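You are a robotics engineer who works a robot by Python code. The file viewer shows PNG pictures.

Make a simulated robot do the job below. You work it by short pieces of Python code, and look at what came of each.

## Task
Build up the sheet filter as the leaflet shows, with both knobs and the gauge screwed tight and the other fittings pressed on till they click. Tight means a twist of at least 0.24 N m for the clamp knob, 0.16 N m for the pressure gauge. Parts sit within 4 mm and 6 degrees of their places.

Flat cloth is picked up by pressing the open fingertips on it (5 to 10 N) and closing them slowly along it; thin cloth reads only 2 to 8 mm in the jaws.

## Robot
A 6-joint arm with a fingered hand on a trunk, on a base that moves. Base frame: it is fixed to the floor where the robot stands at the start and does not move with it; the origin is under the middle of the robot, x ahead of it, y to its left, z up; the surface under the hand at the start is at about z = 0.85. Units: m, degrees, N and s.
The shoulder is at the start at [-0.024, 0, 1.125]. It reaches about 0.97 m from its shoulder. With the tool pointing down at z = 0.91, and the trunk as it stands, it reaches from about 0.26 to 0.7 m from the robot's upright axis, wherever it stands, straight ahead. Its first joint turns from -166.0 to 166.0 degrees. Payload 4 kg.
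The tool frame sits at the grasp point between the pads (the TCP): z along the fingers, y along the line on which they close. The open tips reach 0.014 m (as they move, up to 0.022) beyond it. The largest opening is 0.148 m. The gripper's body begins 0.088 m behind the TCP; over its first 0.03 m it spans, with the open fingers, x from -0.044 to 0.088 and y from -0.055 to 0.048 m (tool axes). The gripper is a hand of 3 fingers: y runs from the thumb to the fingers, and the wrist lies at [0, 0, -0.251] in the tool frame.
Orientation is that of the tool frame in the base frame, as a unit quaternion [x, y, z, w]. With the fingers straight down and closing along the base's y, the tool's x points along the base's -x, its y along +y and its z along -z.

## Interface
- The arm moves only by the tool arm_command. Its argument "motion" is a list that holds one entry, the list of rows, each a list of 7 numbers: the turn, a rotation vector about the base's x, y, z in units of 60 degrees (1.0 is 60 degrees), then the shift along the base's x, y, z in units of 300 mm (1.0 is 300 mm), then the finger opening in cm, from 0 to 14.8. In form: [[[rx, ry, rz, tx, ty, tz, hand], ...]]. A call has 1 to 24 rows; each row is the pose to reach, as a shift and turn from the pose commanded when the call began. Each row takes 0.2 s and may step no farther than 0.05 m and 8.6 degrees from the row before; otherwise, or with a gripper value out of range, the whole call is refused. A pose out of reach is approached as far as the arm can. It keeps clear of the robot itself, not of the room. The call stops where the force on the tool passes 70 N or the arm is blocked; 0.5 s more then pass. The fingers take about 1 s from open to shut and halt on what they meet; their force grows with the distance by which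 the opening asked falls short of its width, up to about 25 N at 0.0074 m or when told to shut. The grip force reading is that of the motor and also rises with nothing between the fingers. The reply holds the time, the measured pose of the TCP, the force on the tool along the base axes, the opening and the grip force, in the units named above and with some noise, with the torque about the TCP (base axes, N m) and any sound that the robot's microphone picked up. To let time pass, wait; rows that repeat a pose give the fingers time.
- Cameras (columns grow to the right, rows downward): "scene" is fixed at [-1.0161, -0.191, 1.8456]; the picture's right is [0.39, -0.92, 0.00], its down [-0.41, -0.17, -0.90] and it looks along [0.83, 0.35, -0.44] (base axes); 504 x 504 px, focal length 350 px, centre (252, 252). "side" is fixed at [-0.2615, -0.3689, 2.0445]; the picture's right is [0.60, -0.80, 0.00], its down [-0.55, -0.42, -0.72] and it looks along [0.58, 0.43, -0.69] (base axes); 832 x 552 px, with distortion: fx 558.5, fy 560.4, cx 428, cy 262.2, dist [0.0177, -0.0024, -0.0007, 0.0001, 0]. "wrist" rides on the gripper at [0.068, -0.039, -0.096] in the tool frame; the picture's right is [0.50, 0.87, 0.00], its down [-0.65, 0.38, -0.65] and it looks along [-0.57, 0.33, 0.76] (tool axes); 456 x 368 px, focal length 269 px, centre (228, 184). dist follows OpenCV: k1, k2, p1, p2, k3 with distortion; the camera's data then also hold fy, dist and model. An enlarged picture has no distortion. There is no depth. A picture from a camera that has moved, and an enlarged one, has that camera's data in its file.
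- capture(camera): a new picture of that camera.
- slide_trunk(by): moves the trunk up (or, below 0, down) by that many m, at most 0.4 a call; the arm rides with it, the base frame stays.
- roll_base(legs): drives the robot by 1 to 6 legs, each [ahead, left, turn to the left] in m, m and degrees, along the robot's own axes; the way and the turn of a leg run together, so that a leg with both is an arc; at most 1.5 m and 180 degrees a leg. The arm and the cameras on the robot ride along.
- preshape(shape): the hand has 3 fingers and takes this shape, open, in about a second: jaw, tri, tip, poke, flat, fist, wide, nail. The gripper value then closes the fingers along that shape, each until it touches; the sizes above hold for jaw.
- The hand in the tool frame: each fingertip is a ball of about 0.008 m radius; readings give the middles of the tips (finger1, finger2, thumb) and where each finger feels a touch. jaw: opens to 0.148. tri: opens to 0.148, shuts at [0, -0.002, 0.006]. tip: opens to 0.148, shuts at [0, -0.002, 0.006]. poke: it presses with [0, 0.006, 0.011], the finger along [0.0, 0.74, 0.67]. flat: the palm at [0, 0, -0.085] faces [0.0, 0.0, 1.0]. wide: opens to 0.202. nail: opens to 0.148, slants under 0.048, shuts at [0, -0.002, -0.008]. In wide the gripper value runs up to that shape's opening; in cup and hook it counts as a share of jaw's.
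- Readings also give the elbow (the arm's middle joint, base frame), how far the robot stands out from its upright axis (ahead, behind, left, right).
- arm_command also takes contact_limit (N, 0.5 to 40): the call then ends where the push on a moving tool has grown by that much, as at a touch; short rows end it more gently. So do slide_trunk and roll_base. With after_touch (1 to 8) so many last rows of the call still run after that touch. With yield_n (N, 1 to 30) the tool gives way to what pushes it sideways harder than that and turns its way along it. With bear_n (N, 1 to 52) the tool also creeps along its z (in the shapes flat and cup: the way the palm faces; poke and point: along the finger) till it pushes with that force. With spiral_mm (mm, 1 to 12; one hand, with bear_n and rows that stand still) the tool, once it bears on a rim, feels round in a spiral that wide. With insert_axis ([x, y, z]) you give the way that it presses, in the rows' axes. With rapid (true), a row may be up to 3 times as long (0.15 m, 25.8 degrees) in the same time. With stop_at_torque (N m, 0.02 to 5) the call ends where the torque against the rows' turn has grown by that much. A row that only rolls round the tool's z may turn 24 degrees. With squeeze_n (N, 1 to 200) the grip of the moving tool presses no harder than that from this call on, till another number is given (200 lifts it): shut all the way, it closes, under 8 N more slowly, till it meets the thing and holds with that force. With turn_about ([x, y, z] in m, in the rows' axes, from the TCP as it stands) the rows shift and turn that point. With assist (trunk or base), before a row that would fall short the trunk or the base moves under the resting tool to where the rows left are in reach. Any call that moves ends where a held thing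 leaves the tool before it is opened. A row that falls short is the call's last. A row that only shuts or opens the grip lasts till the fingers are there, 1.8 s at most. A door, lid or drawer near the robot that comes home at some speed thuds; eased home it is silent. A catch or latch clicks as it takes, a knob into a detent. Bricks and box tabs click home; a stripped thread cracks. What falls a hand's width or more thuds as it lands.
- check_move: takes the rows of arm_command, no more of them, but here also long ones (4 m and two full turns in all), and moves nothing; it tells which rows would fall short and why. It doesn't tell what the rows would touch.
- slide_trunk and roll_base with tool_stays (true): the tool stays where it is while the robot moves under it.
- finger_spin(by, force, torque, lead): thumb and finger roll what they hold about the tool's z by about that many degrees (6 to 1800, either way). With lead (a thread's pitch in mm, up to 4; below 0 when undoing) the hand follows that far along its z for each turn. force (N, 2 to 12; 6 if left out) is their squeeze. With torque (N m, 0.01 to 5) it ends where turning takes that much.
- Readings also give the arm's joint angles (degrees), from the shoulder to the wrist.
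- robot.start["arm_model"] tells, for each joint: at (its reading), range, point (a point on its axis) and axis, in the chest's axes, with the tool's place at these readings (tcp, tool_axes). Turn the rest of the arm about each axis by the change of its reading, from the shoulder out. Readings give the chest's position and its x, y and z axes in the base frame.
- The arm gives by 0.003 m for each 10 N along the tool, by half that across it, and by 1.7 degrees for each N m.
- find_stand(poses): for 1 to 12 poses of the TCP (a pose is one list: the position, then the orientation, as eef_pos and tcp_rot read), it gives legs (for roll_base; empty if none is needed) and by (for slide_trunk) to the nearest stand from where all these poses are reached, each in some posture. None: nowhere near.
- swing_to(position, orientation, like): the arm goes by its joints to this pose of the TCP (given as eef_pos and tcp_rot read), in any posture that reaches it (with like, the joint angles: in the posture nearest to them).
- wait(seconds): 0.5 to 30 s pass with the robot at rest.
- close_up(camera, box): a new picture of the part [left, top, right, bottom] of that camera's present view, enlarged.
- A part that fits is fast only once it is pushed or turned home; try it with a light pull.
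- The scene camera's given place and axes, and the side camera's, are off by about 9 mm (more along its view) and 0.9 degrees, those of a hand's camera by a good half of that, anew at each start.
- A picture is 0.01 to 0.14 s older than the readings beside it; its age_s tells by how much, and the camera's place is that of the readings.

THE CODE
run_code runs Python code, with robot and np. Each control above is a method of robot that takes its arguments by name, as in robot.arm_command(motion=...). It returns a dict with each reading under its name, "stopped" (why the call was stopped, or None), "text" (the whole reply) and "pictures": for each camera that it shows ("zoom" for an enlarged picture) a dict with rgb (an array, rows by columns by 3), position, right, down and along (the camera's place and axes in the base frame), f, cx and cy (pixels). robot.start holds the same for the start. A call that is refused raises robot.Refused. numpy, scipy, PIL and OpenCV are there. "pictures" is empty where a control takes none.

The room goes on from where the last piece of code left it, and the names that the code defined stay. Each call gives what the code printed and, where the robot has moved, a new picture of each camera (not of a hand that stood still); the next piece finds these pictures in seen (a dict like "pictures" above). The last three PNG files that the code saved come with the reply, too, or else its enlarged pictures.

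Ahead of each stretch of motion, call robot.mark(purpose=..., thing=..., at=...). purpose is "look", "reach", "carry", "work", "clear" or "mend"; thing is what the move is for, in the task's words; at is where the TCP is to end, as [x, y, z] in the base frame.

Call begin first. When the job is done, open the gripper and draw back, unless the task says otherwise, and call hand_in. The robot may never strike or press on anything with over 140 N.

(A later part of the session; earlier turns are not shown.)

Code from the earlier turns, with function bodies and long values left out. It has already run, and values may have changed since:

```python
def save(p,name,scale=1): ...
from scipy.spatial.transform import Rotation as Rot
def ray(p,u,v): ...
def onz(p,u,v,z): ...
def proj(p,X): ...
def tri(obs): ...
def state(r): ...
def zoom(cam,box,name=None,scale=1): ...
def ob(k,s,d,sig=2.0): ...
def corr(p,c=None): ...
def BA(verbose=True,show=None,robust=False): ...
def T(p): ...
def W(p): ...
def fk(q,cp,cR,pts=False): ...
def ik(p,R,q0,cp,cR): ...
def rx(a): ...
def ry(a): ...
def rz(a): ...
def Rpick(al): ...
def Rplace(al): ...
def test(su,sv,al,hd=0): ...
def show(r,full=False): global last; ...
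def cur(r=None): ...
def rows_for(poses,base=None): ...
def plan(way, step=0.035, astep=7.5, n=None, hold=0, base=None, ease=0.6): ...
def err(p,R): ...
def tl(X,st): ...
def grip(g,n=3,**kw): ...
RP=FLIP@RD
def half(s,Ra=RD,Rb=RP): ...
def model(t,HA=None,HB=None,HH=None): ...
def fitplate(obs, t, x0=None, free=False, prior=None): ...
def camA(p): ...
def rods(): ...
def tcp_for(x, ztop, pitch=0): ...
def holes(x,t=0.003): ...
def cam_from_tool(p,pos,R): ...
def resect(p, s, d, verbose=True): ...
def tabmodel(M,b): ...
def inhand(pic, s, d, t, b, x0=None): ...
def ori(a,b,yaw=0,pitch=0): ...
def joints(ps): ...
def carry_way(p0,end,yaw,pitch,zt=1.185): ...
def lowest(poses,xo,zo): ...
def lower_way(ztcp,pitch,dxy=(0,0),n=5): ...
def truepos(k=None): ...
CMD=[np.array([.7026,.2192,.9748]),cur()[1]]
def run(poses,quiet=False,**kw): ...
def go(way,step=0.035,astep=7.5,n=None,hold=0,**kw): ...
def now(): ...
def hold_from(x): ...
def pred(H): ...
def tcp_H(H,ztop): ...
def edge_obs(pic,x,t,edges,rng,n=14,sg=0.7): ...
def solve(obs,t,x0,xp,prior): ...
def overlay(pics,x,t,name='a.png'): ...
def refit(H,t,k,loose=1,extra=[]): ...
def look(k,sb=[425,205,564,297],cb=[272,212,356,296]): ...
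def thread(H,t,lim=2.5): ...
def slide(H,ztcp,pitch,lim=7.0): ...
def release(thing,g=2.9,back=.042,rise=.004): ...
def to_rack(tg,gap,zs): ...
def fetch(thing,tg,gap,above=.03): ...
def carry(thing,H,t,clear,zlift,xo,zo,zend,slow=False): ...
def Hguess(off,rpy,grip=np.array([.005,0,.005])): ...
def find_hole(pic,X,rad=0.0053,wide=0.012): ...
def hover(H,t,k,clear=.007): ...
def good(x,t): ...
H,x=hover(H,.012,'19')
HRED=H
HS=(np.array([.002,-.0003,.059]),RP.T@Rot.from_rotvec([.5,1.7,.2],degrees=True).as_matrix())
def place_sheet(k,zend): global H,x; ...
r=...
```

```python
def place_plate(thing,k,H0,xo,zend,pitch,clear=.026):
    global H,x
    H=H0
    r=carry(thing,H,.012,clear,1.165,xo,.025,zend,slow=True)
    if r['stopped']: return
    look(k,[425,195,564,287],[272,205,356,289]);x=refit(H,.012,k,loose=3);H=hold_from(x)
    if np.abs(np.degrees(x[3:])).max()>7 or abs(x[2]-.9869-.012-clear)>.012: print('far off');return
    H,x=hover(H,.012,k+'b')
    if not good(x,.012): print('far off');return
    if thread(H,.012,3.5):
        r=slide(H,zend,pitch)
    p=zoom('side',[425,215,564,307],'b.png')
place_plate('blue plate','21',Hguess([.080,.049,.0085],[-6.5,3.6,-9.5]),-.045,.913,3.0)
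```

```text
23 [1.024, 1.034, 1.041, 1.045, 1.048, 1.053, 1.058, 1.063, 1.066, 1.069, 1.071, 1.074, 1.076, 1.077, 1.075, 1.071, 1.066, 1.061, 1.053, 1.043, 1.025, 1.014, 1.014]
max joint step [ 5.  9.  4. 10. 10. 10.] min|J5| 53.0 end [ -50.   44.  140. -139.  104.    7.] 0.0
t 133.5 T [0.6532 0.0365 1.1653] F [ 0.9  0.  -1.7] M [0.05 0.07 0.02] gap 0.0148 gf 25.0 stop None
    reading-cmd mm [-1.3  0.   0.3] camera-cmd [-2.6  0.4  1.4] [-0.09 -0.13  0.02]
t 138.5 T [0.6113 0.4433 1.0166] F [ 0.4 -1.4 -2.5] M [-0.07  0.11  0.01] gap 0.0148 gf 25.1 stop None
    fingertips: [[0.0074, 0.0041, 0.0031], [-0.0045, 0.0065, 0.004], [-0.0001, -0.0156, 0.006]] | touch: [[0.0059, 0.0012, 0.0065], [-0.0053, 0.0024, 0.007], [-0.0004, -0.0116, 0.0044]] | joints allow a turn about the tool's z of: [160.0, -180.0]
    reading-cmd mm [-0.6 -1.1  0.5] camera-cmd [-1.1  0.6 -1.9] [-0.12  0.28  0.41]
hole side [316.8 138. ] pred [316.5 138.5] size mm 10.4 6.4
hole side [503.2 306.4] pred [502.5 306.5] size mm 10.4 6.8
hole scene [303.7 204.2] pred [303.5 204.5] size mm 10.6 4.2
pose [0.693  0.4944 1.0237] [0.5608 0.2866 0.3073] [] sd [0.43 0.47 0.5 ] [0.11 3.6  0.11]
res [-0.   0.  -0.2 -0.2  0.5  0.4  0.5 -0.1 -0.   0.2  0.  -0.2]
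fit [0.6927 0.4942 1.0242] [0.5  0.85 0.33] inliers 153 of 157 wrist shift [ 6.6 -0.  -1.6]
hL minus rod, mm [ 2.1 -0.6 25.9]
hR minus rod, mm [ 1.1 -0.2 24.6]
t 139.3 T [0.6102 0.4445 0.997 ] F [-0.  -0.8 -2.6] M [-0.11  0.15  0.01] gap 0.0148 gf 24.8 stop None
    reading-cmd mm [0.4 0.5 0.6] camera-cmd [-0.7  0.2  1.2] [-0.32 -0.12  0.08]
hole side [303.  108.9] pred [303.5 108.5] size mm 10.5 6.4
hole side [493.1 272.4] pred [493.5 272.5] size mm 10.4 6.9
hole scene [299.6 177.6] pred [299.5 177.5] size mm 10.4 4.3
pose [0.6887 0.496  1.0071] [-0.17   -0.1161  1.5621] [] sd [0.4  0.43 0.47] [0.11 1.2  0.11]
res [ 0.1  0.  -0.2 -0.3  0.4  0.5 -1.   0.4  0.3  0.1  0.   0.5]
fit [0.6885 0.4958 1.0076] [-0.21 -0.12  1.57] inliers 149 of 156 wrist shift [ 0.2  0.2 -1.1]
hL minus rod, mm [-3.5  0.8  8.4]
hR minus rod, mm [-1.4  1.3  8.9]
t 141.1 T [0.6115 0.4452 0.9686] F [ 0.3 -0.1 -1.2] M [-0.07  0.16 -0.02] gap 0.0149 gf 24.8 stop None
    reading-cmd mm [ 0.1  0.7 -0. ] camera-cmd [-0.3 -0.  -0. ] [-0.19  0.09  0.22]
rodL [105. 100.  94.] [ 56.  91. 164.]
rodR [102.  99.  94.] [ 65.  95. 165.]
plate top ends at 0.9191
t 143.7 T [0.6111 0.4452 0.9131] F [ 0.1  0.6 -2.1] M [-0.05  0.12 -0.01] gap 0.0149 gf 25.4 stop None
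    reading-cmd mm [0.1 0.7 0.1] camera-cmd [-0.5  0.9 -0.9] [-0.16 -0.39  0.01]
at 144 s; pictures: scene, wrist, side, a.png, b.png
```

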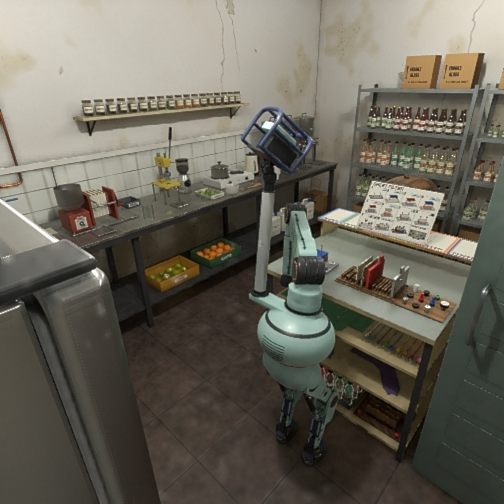

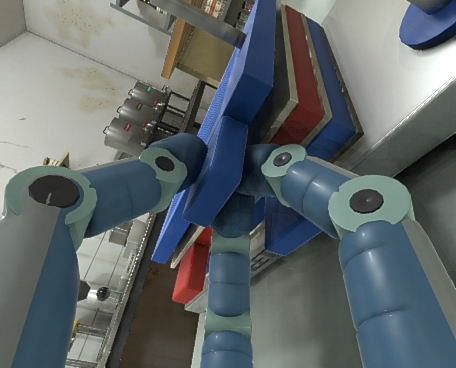

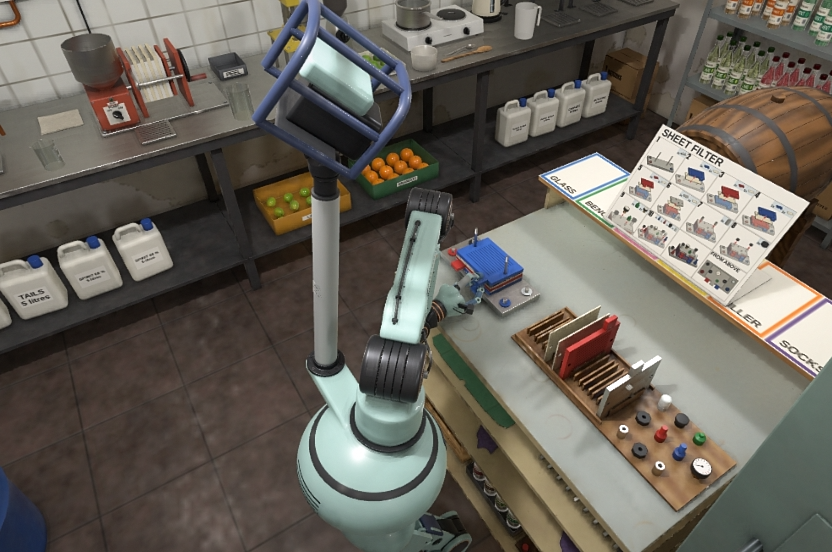

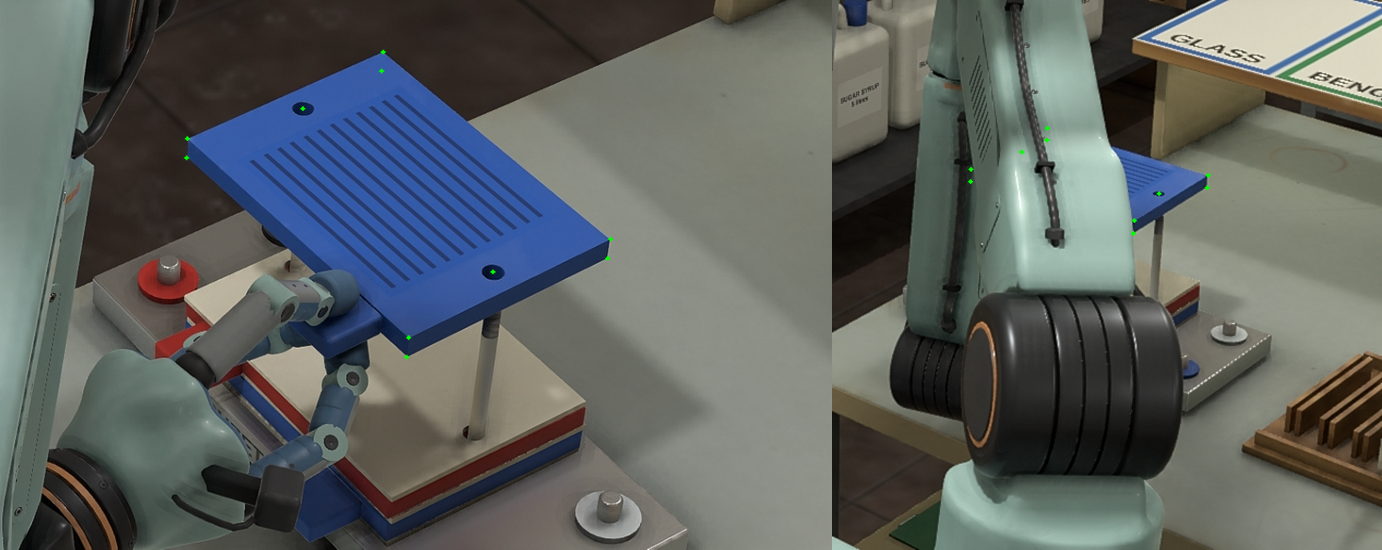

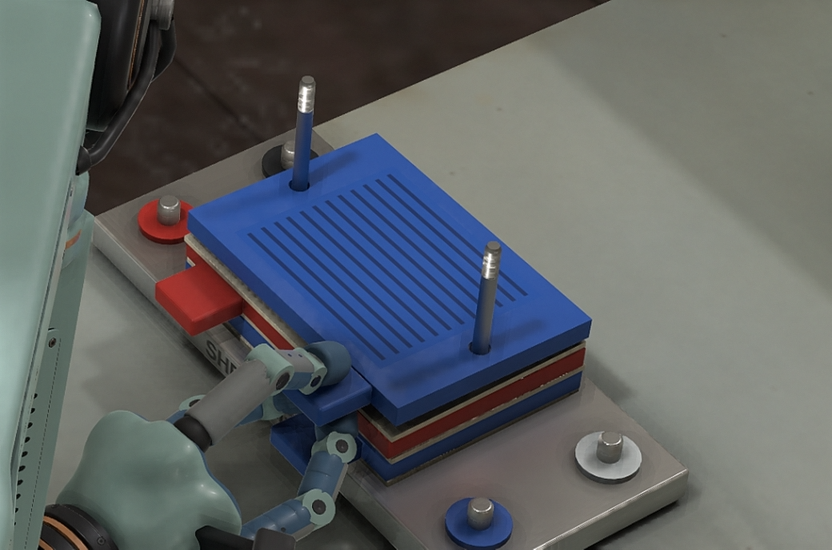

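```python
r=release('blue plate')
p=zoom('side',[425,215,564,307],'c.png')
r=fetch('filter sheet',np.array([.7022,.1588,.9745]),2.1)
if not r['stopped']: r=grip(0)
```

```text
t 145.0 T [0.6105 0.4455 0.9129] F [ 0.   0.2 -0.2] M [-0.01  0.02 -0.05] gap 0.0317 gf 0.0 stop None
    mean force: [-0.11, 0.06, -0.71] | fingertips: [[0.0197, 0.0115, 0.006], [-0.0229, 0.0125, 0.0065], [-0.0001, -0.0232, 0.0059]] | touch: [[0.0199, 0.0069, 0.0118], -, -] | joints allow a turn about the tool's z of: [160.0, -180.0]
t 146.4 T [0.5692 0.437  0.9189] F [ 0.7  0.3 -0.9] M [0.   0.02 0.01] gap 0.0299 gf 0.1 stop None
    reading-cmd mm [-0.4 -0.1  1.9] camera-cmd [-1.4  0.6  2. ] [-0.45 -0.24  0.25]
max joint step [ 6.  8.  5. 12.  9. 12.] min|J5| 38.0 end [  2.  22.  98.   0.  53. -91.] 0.0
t 150.7 T [0.7021 0.1593 1.0041] F [-0.1 -0.1  0.5] M [0.02 0.01 0.  ] gap 0.0215 gf 0.0 stop None
    reading-cmd mm [-0.1  0.5 -0.4] camera-cmd [-1.1 -0.6 -0.8] [ 0.15 -0.2   0.27]
t 152.4 T [0.7023 0.1584 0.9746] F [ 0.6 -0.3  1.2] M [ 0.02  0.04 -0.01] gap 0.0215 gf 0.0 stop None
    reading-cmd mm [ 0.1 -0.4  0.1] camera-cmd [-0.5  1.6 -0.6] [ 0.04 -0.23  0.38]
t 153.9 T [0.7022 0.1583 0.9747] F [ 0.   0.  -0.4] M [-0.02  0.    0.03] gap 0.0021 gf 25.2 stop None
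    mean force: [0.13, 0.0, 0.21] | fingertips: [[0.0054, 0.0043, 0.0047], [-0.005, 0.0043, 0.0049], [-0.0002, -0.0082, 0.0061]] | touch: [-, -, [-0.0006, -0.0049, 0.0066]] | joints allow a turn about the tool's z of: [260.0, -80.0]
at 154 s; pictures: scene, wrist, side, c.png
```

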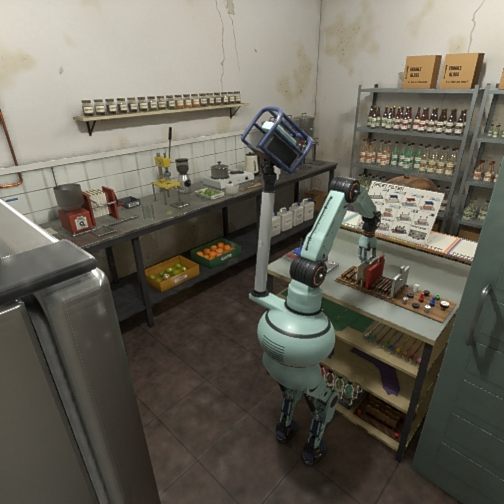

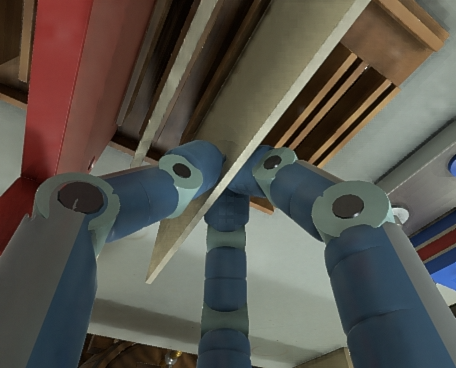

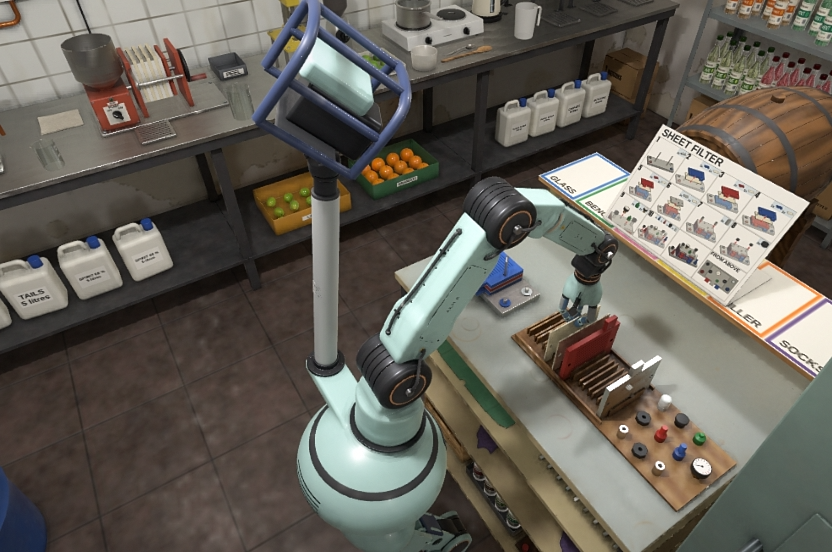

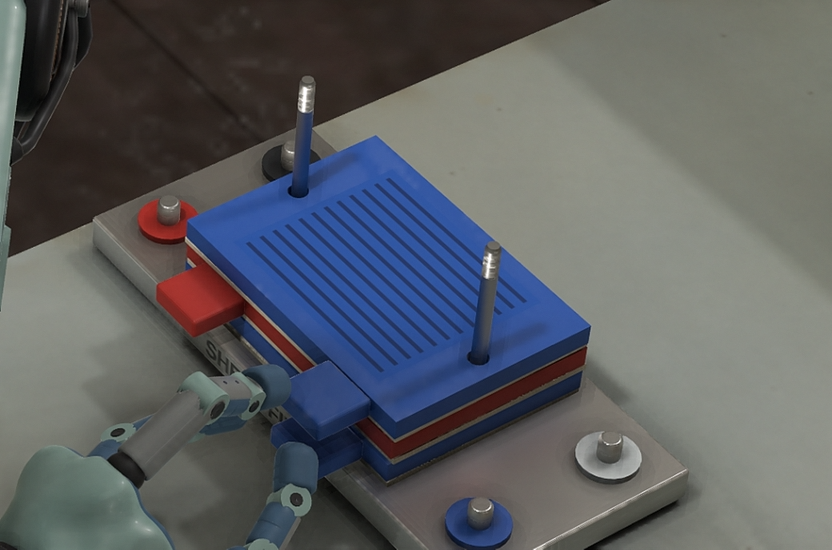

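```python
HS=(np.array([.002,-.0004,.059]),RP.T@Rot.from_rotvec([-.2,1.4,.1],degrees=True).as_matrix())
def place_sheet(k,zend):
    global H,x
    H=HS
    r=carry('filter sheet',H,.003,.012,1.112,0,0,zend)
    if r['stopped']: return
    look(k);x=refit(H,.003,k,loose=1.5);H=hold_from(x)
    if not good(x,.003): print('far off');return
    if thread(H,.003,3.2):
        r=slide(H,zend,11.0)
        if not r['stopped']: r=release('filter sheet',1.6,.04,.006)
    p=zoom('side',[425,215,564,307],'b.png')
place_sheet('22',.9415)
```

```text
23 [0.996, 1.006, 1.013, 1.016, 1.019, 1.024, 1.028, 1.033, 1.035, 1.037, 1.038, 1.039, 1.041, 1.042, 1.041, 1.039, 1.037, 1.035, 1.031, 1.025, 1.012, 1.0, 1.0]
max joint step [4. 6. 3. 7. 6. 6.] min|J5| 62.0 end [ -57.   46.  125. -124.   94.   -7.] 0.0
t 155.7 T [0.7029 0.1618 1.1124] F [ 1.2 -0.2  0.3] M [ 0.   -0.01  0.02] gap 0.0019 gf 25.5 stop None
    reading-cmd mm [0.7 3.  0.4] camera-cmd [-1.2  2.9  0.8] [-0.07 -0.25  0.38]
t 160.6 T [0.6336 0.4962 1.0014] F [ 0.5 -0.5 -0.8] M [ 0.03  0.03 -0.01] gap 0.0019 gf 24.8 stop None
    fingertips: [[0.0054, 0.0043, 0.0047], [-0.005, 0.0043, 0.0049], [-0.0002, -0.0082, 0.0061]] | touch: [-, -, [-0.0004, -0.0054, 0.0052]] | joints allow a turn about the tool's z of: [180.0, -160.0]
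    reading-cmd mm [1.6 0.2 1.3] camera-cmd [1.5 0.8 0.7] [-0.07  0.02  0.19]
hole side [318.6 108.6] pred [319.5 108.5] size mm 10.4 6.4
hole side [498.9 279.7] pred [499.5 279.5] size mm 10.7 7.1
hole scene [301.6 182.3] pred [301.5 182.5] size mm 10.7 4.3
pose [0.6952 0.4956 1.0023] [ 0.798   0.0269 -0.6436] [] sd [0.42 0.45 0.5 ] [0.11 1.8  0.11]
res [-0.   0.  -0.3 -0.2  0.7  0.3  0.9  0.1 -0.2  0.5  0.  -0.7]
fit [0.6945 0.4948 1.0032] [ 0.87  0.61 -0.63] inliers 83 of 84 wrist shift [ 0.9 -0.6  0.3]
hL minus rod, mm [ 5.3 -0.  14.3]
hR minus rod, mm [ 1.8  0.4 12.2]
far off
at 161 s; pictures: scene, wrist, side, a.png
```

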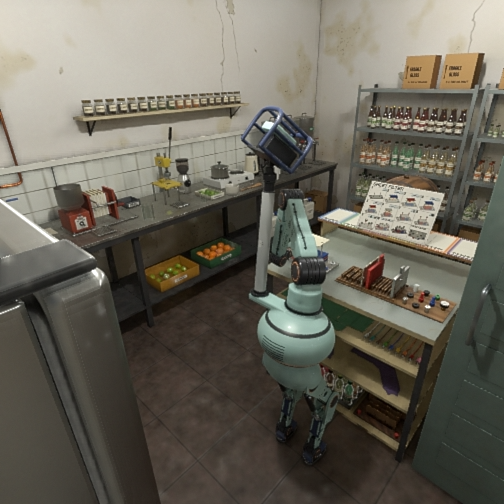

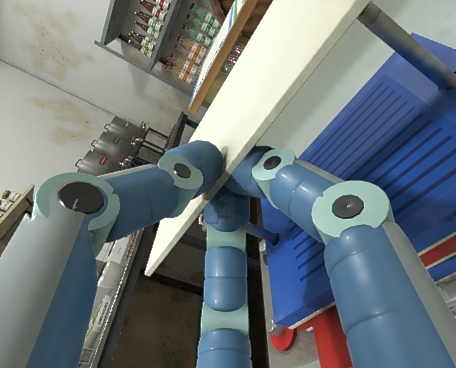

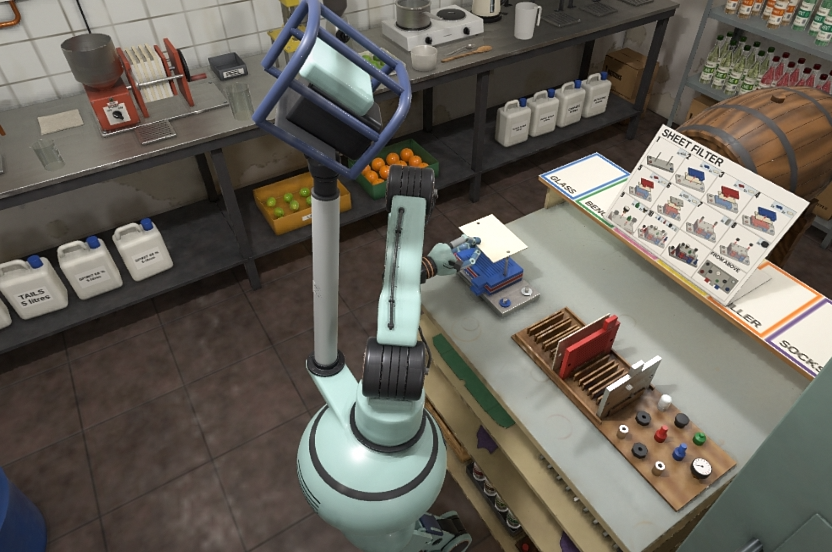

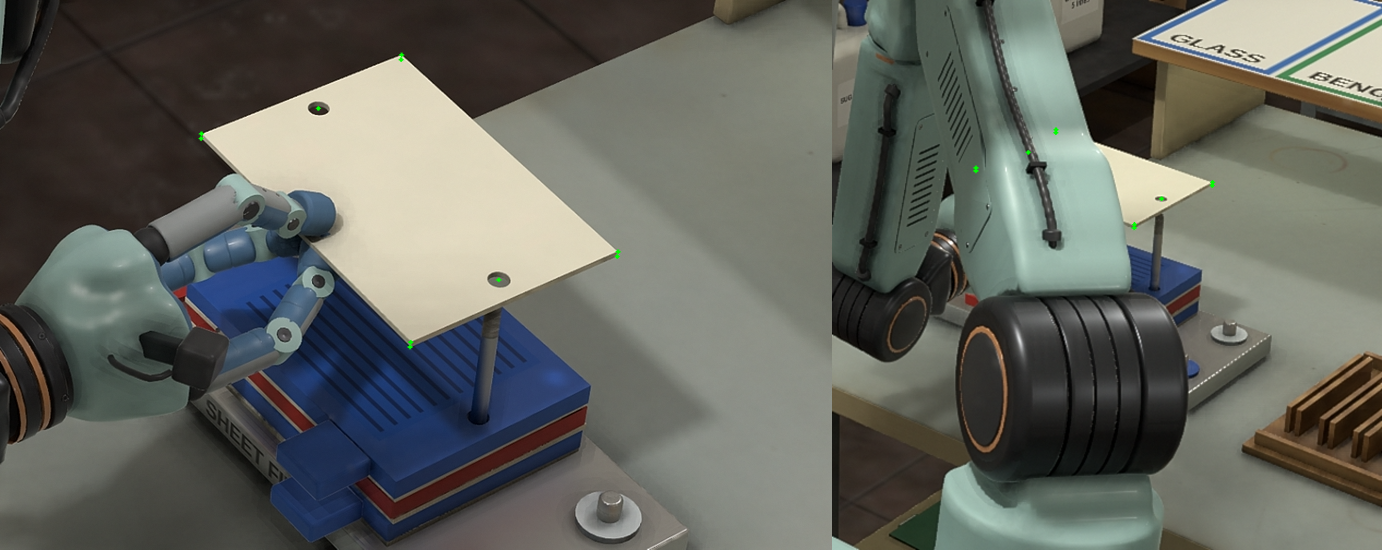

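```python
if thread(H,.003,3.2):
    r=slide(H,.9415,11.0)
    if not r['stopped']: r=release('filter sheet',1.6,.04,.006)
p=zoom('side',[425,215,564,307],'b.png')
```

```text
t 162.1 T [0.6311 0.4955 0.9757] F [-1.2 -2.1  0. ] M [0.02 0.02 0.02] gap 0.002 gf 25.3 stop None
    reading-cmd mm [ 1.1  0.6 -0.4] camera-cmd [-0.7  0.2 -1.6] [-0.21  0.06  0.25]
rodL [104. 101.  92.] [225. 217. 192.]
rodR [106. 102.  94.] [219. 210. 185.]
plate top ends at 0.9326
t 163.9 T [0.6305 0.4944 0.9429] F [-1.3 -1.9 -0.3] M [ 0.03 -0.05 -0.01] gap 0.0023 gf 24.9 stop None
    reading-cmd mm [-0.  -0.5  1.4] camera-cmd [-0.7  0.3  2.6] [-0.29 -0.19  0.27]
t 165.2 T [0.6312 0.4948 0.9434] F [-0.4  0.   1.3] M [-0.01  0.06  0.01] gap 0.0156 gf 0.0 stop None
    mean force: [-0.96, -0.47, 0.55] | fingertips: [[0.0144, 0.0082, 0.0065], [-0.0132, 0.0088, 0.006], [0.0002, -0.0165, 0.006]] | touch: [[0.0392, 0.031, -0.0332], -, -] | joints allow a turn about the tool's z of: [170.0, -160.0]
t 166.4 T [0.5902 0.4933 0.9478] F [ 0.  -0.1  0.4] M [0.02 0.02 0.05] gap 0.0157 gf 0.0 stop None
    reading-cmd mm [-0.3 -0.   0.3] camera-cmd [-0.  -0.8  1.3] [-0.22  0.06  0.38]
at 166 s; pictures: scene, wrist, side, b.png
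```

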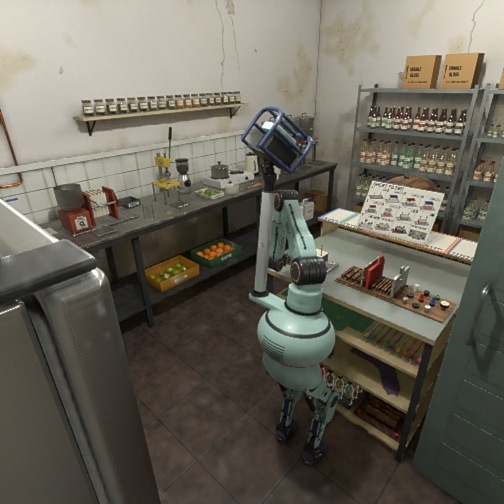

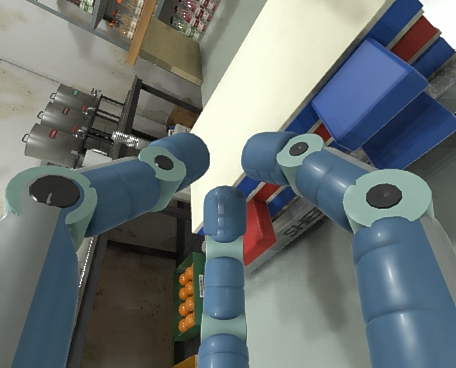

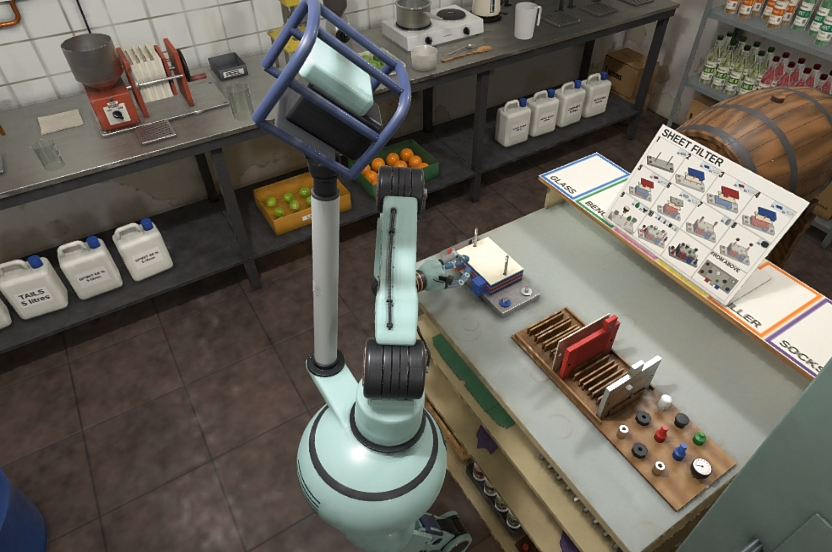

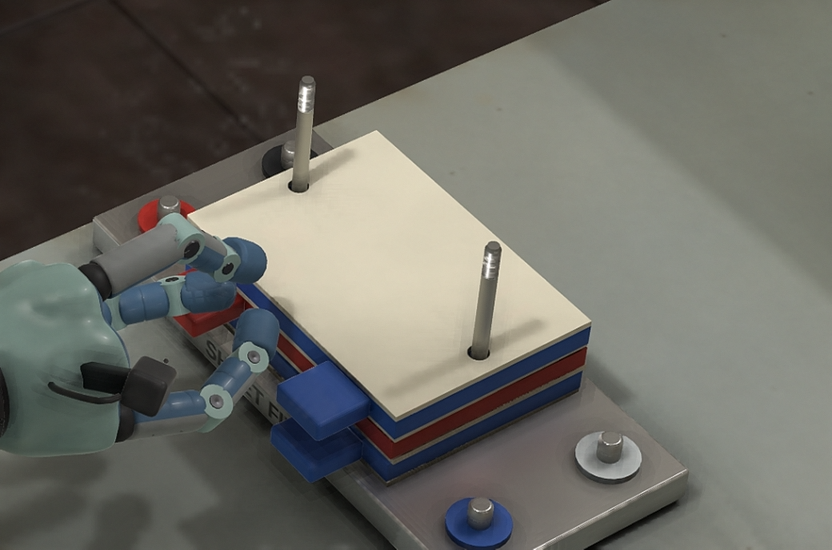

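```python
r=fetch('red plate',np.array([.7525,.0982,.9945]),2.9,.034)
if not r['stopped']: r=grip(0)
```

```text
max joint step [ 7.  6.  7. 11.  6. 11.] min|J5| 42.0 end [  8.  27.  83.   1.  62. -98.] 0.0
t 170.5 T [0.7518 0.0988 1.0312] F [-0.   0.6  0.1] M [0.01 0.   0.01] gap 0.0284 gf 0.0 stop None
    reading-cmd mm [-0.7  0.6  2.7] camera-cmd [-2.1  0.6  1.7] [ 0.36 -0.05  0.49]
t 172.4 T [0.7528 0.0985 0.9952] F [ 0.3 -0.3  0.2] M [-0.03  0.01 -0.03] gap 0.0284 gf 0.1 stop None
    reading-cmd mm [0.3 0.3 0.7] camera-cmd [-0.9  1.7  0.3] [ 0.38 -0.16  0.38]
t 173.9 T [0.7527 0.0985 0.995 ] F [-0.9  0.6  0.4] M [-0.02 -0.01  0.04] gap 0.0151 gf 25.0 stop None
    mean force: [0.1, -0.13, 0.3] | fingertips: [[0.0037, 0.0051, 0.0054], [-0.0097, 0.0055, 0.0028], [0.0005, -0.0174, 0.006]] | touch: [[0.003, 0.0011, 0.0048], [-0.007, 0.0017, 0.0034], [0.0, -0.0117, 0.0055]] | joints allow a turn about the tool's z of: [270.0, -70.0]
at 174 s; pictures: scene, wrist, side
```

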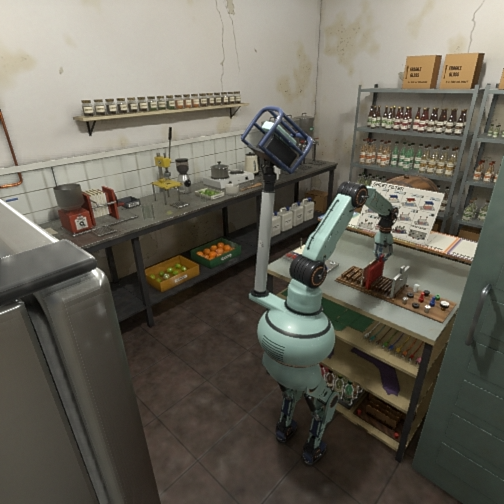

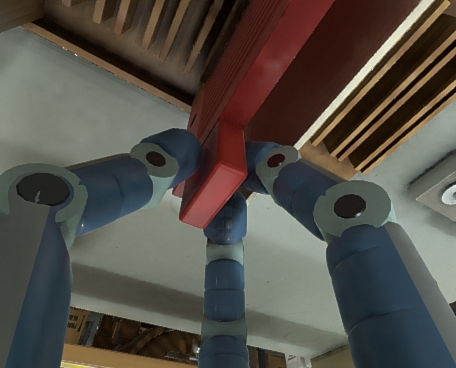

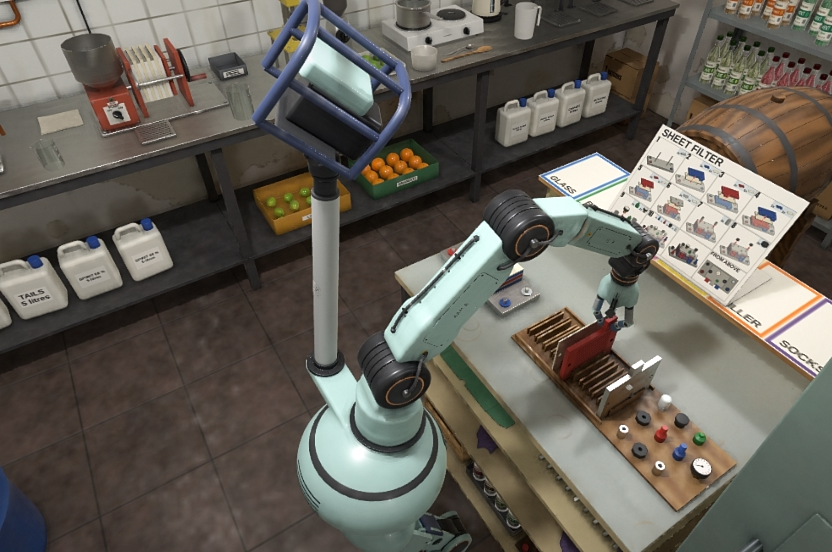

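```python
place_plate('red plate','23',HRED,.045,.929,3.0,clear=.024)
```

```text
23 [1.024, 1.034, 1.041, 1.045, 1.05, 1.056, 1.063, 1.07, 1.076, 1.08, 1.084, 1.087, 1.089, 1.091, 1.09, 1.085, 1.079, 1.071, 1.061, 1.048, 1.023, 1.01, 1.01]
max joint step [5. 6. 4. 6. 4. 5.] min|J5| 72.0 end [ -64.   51.  112. -109.   98.  -25.] 0.0
t 176.4 T [0.7516 0.0986 1.1655] F [ 0.7 -0.7 -1.6] M [ 0.03 -0.11  0.  ] gap 0.0153 gf 24.9 stop None
    reading-cmd mm [-0.9  0.4  0.5] camera-cmd [-2.   0.3 -0. ] [ 0.04 -0.23  0.38]
t 181.4 T [0.6127 0.5415 1.0146] F [-0.2 -0.3 -2.6] M [0.06 0.13 0.01] gap 0.0154 gf 25.2 stop None
    fingertips: [[0.0008, 0.0067, 0.0038], [-0.0082, 0.0046, 0.0014], [0.0004, -0.0161, 0.0054]] | touch: [-, -, [-0.0012, -0.0121, 0.0044]] | joints allow a turn about the tool's z of: [190.0, -140.0]
    reading-cmd mm [ 1.4 -0.7  0.6] camera-cmd [-0.  -1.5  1.9] [-0.21  0.46  0.29]
hole side [315.8 137.4] pred [315.5 137.5] size mm 10.5 6.7
hole side [501.3 315.2] pred [500.5 315.5] size mm 10.5 7.1
hole scene [303.3 209.3] pred [302.5 209.5] size mm 10.8 4.6
pose [0.6921 0.494  1.0218] [2.9446 0.4854 0.4338] [] sd [0.43 0.47 0.5 ] [0.12 3.6  0.14]
res [ 0.   0.  -0.1 -0.1  0.2  0.1  0.  -0.  -0.4  0.9  0.  -0.1]
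fit [0.6916 0.4935 1.0226] [2.88 0.03 0.44] inliers 155 of 159 wrist shift [ 0.9  0.1 -0.9]
hL minus rod, mm [ 1.  -0.9 27.3]
hR minus rod, mm [ 0.3 -0.2 20.1]
t 182.3 T [0.6105 0.5433 0.9969] F [-0.8  0.3 -1.6] M [0.09 0.14 0.02] gap 0.0154 gf 24.7 stop None
    reading-cmd mm [-0.7  1.8  0.8] camera-cmd [-0.9  1.9  2.9] [-0.02 -0.01 -0.12]
hole side [308.4 105.5] pred [308.5 105.5] size mm 10.5 6.4
hole side [495.6 271.7] pred [495.5 271.5] size mm 10.5 6.9
hole scene [300.3 177.6] pred [300.5 177.5] size mm 10.4 4.4
pose [0.6911 0.4961 1.0072] [ 0.231  -0.0129  0.8862] [] sd [0.4  0.43 0.47] [0.11 1.2  0.11]
res [-0.  -0.  -0.3 -0.2  0.6  0.2  0.5 -0.2 -0.4  0.2  0.   0.2]
fit [0.6908 0.4959 1.0077] [0.2  0.11 0.95] inliers 157 of 160 wrist shift [ 0.1  0.2 -1. ]
hL minus rod, mm [-0.4  1.   9. ]
hR minus rod, mm [0.1 1.4 8.6]
t 184.0 T [0.6099 0.5433 0.9833] F [0.1 0.1 0.7] M [ 0.11 -0.06  0.03] gap 0.0154 gf 24.9 stop stopped in row 6: the force on the tool changed by as much as was asked; the commanded pose now lies on the row's line, as far along as the tool got
    reading-cmd mm [-0.7  0.9  0. ] camera-cmd [-1.1  1.5 -1. ] [-0.1  -0.26  0.24]
rodL [183.  56.  49.] [179.  56.  49.]
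rodR [126.  41.  35.] [170.  59.  53.]
at 184 s; pictures: scene, wrist, side, a.png, b.png
```

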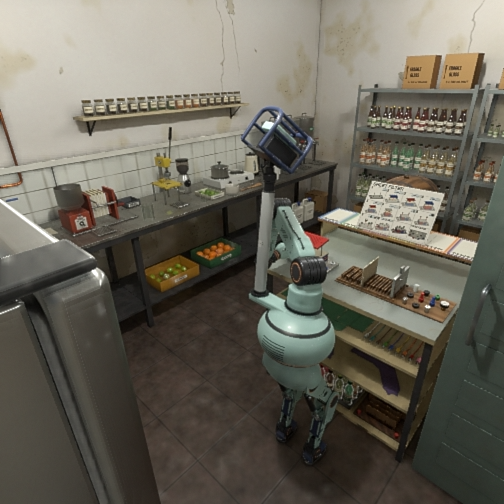

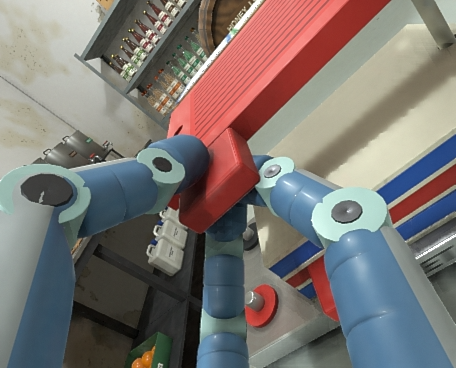

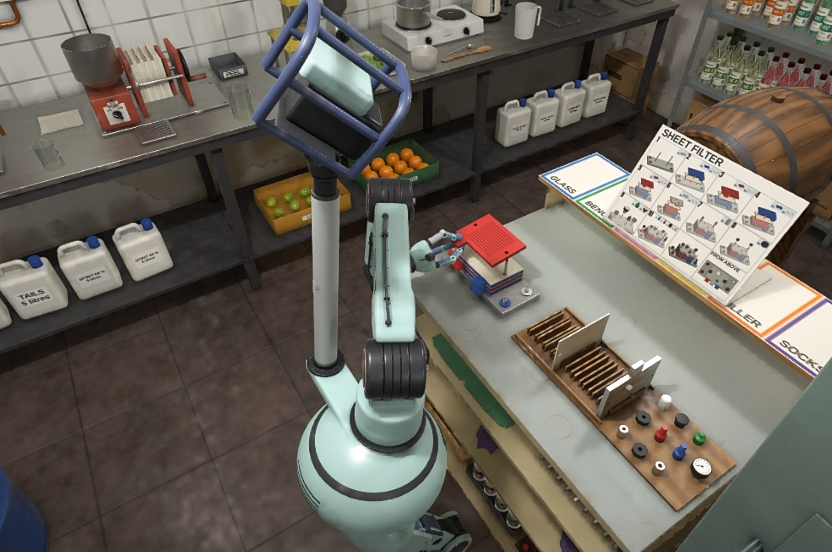

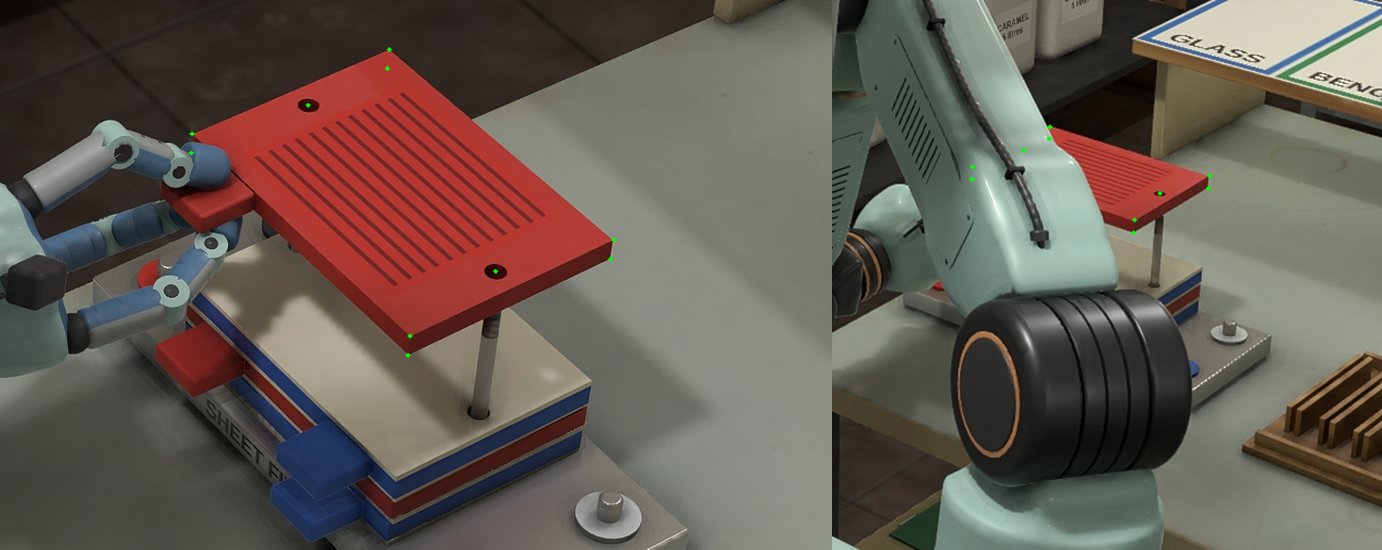

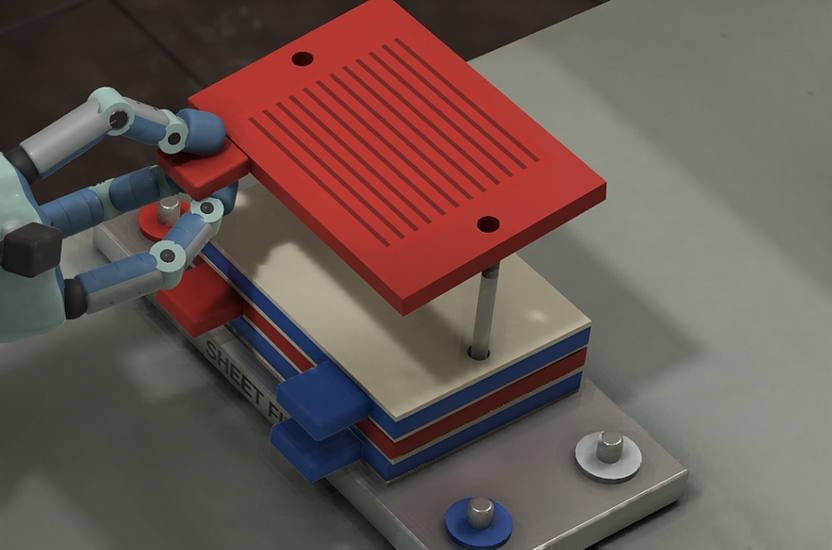

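```python
look('24',[425,200,564,292]);Hn=(H[0].copy(),H[1].copy())
xp=pred(H);p,R=now();Rr=ry(-4.5)@Rot.from_rotvec(xp[3:]).as_matrix();c=p+ry(-4.5)@(xp[:3]-p)
x=refit((R.T@(c-p),R.T@Rr),.012,'24',loose=3)
print(CMD[0],now()[0])
```

```text
hole side [302.5 148.4] pred [302.5 148.5] size mm 10.5 7.0
hole side [488.4 313.8] pred [488.5 313.5] size mm 10.4 7.5
hole scene [297.3 185.1] pred [297.5 185.5] size mm 10.0 5.1
pose [0.6889 0.4973 0.9994] [-0.0336 -4.7584  0.7748] [] sd [0.43 0.47 0.51] [0.12 3.6  0.11]
res [-0.  -0.  -0.2 -0.2  0.5  0.4 -0.   0.2 -0.   0.   0.  -0. ]
fit [0.6886 0.497  1.    ] [-0.06 -6.66  0.82] inliers 156 of 157 wrist shift [ 2.   1.7 -1.1]
hL minus rod, mm [-1.   2.1  1. ]
hR minus rod, mm [-0.9  2.6  1.3]
[0.6106 0.5424 0.9833] [0.6097 0.5436 0.9828]
at 184 s; pictures: a.png
```

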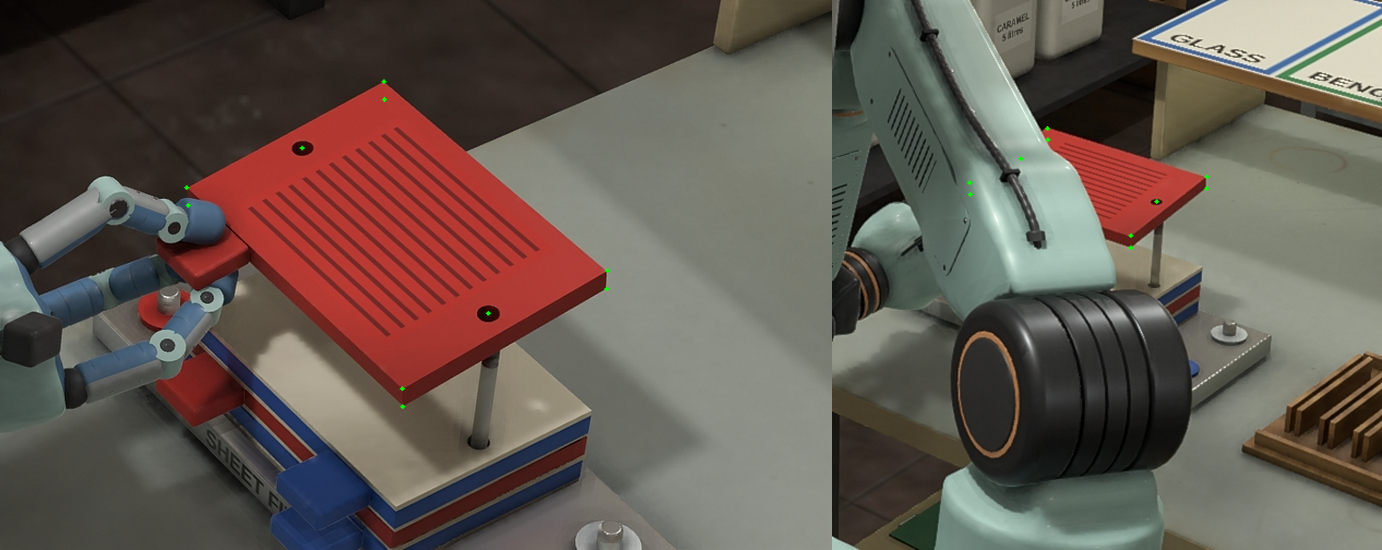

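```python
robot.mark(purpose='mend',thing='red plate',at=W([.611,.540,.97]).tolist())
p,R=CMD
r=go([(p+[.0007,-.0028,.003],R,0)],step=0.002,hold=1,quiet=True)
look('25',[425,200,564,292]);x=refit(hold_from(x),.012,'25',loose=3)
```

```text
t 184.8 T [0.6101 0.5391 0.9844] F [-0.1  0.3 -2.6] M [0.08 0.16 0.06] gap 0.0152 gf 24.7 stop None
    reading-cmd mm [-1.2 -0.5 -1.9] camera-cmd [-0.9 -0.  -1.6] [0.04 0.05 0.28]
hole side [311.6 158. ] pred [311.5 158.5] size mm 10.4 6.9
hole side [493.1 338.2] pred [493.5 337.5] size mm 10.8 7.6
hole scene [302.4 203.3] pred [301.5 195.5] size mm 25.8 15.6
pose [0.6942 0.4966 0.9862] [ 4.1888 -6.6316  0.486 ] [] sd [0.43 0.47 0.52] [0.13 3.6  0.17]
res [-0.  -0.   3.6  4.4 -8.9 -7.3  0.9 -0.1 -3.   1.2  0.  -0.1]
fit [0.6901 0.4924 0.9919] [ 3.22 -0.65  0.17] inliers 154 of 160 wrist shift [ 0.4 -0.1 -0.5]
hL minus rod, mm [ 0.  -1.9 -2.9]
hR minus rod, mm [ -1.4  -1.2 -11. ]
at 185 s; pictures: scene, wrist, side, a.png
```

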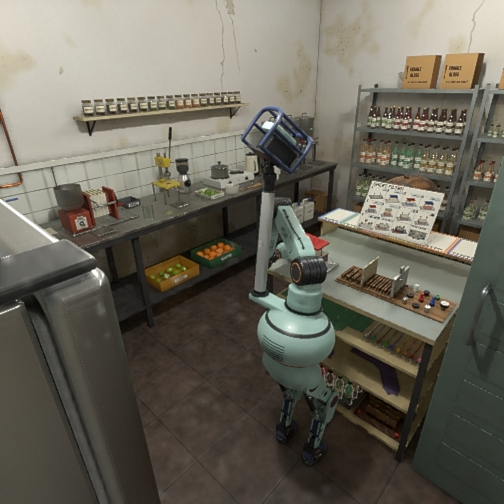

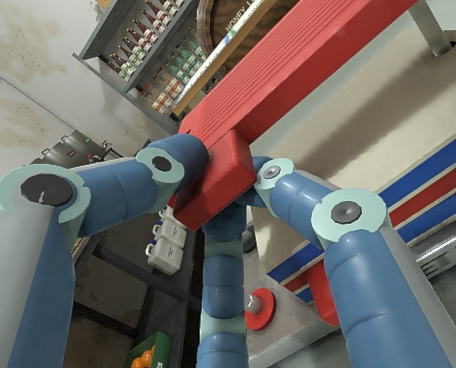

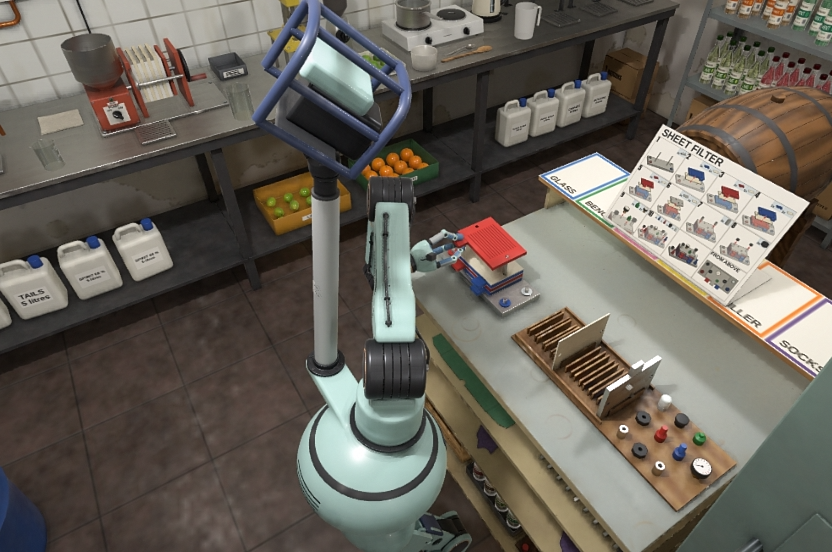

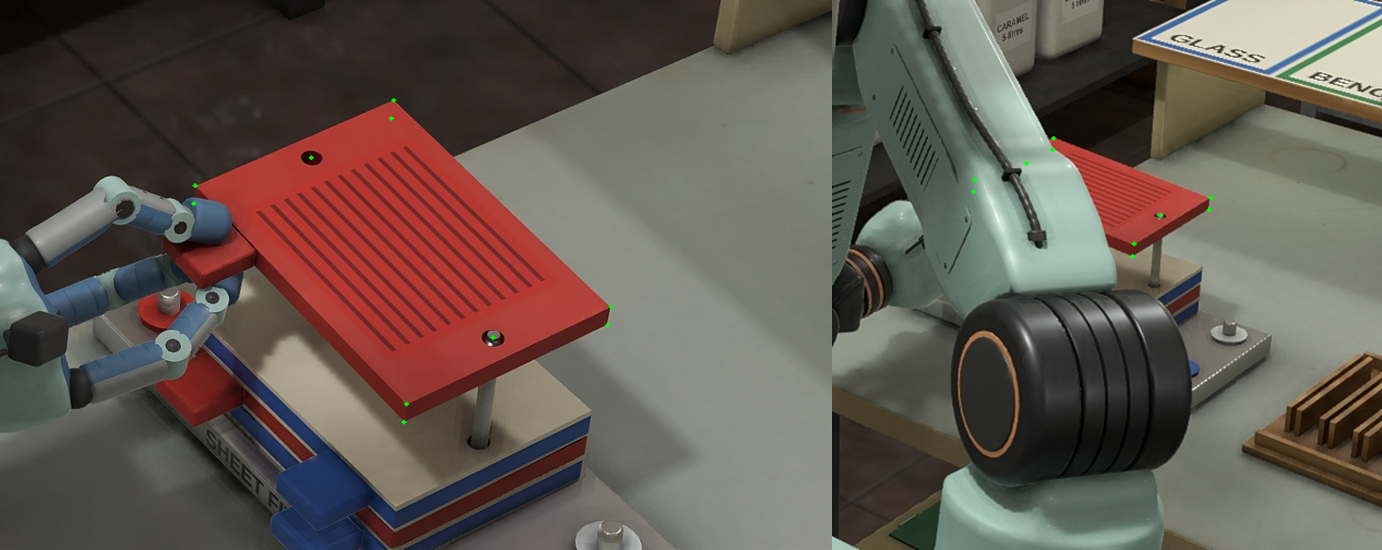

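```python
robot.mark(purpose='carry',thing='red plate',at=W([.611,.541,.929]).tolist())
H=hold_from(x);pb,Rb=tcp_H(H,0.9869-.010);pb=pb+[0,-.0007,0];print(pb,CMD[0])
r=go([(pb,Rb,0)],step=0.005,astep=1.0,contact_limit=5.0,quiet=True)
p=zoom('side',[425,205,564,297],'a.png')
if not r['stopped']: r=slide(H,.930,3.0)
p=zoom('side',[425,215,564,307],'b.png')
```

```text
[0.6106 0.5396 0.9678] [0.6113 0.5396 0.9863]
t 186.3 T [0.6099 0.539  0.9669] F [-0.1  0.3 -2.4] M [0.11 0.12 0.  ] gap 0.0152 gf 25.3 stop None
    reading-cmd mm [-0.7 -0.6 -0.9] camera-cmd [-1.  -0.7 -1.7] [-0.02  0.14  0.06]
plate top ends at 0.9349
t 188.3 T [0.6103 0.5401 0.9293] F [-0.5 -0.1 -0.2] M [-0.05  0.15 -0.01] gap 0.0143 gf 25.1 stop None
    reading-cmd mm [ 0.1  0.5 -0.7] camera-cmd [-2.1  1.1 -1.4] [-0.25  0.12 -0.12]
at 188 s; pictures: scene, wrist, side, a.png, b.png
```

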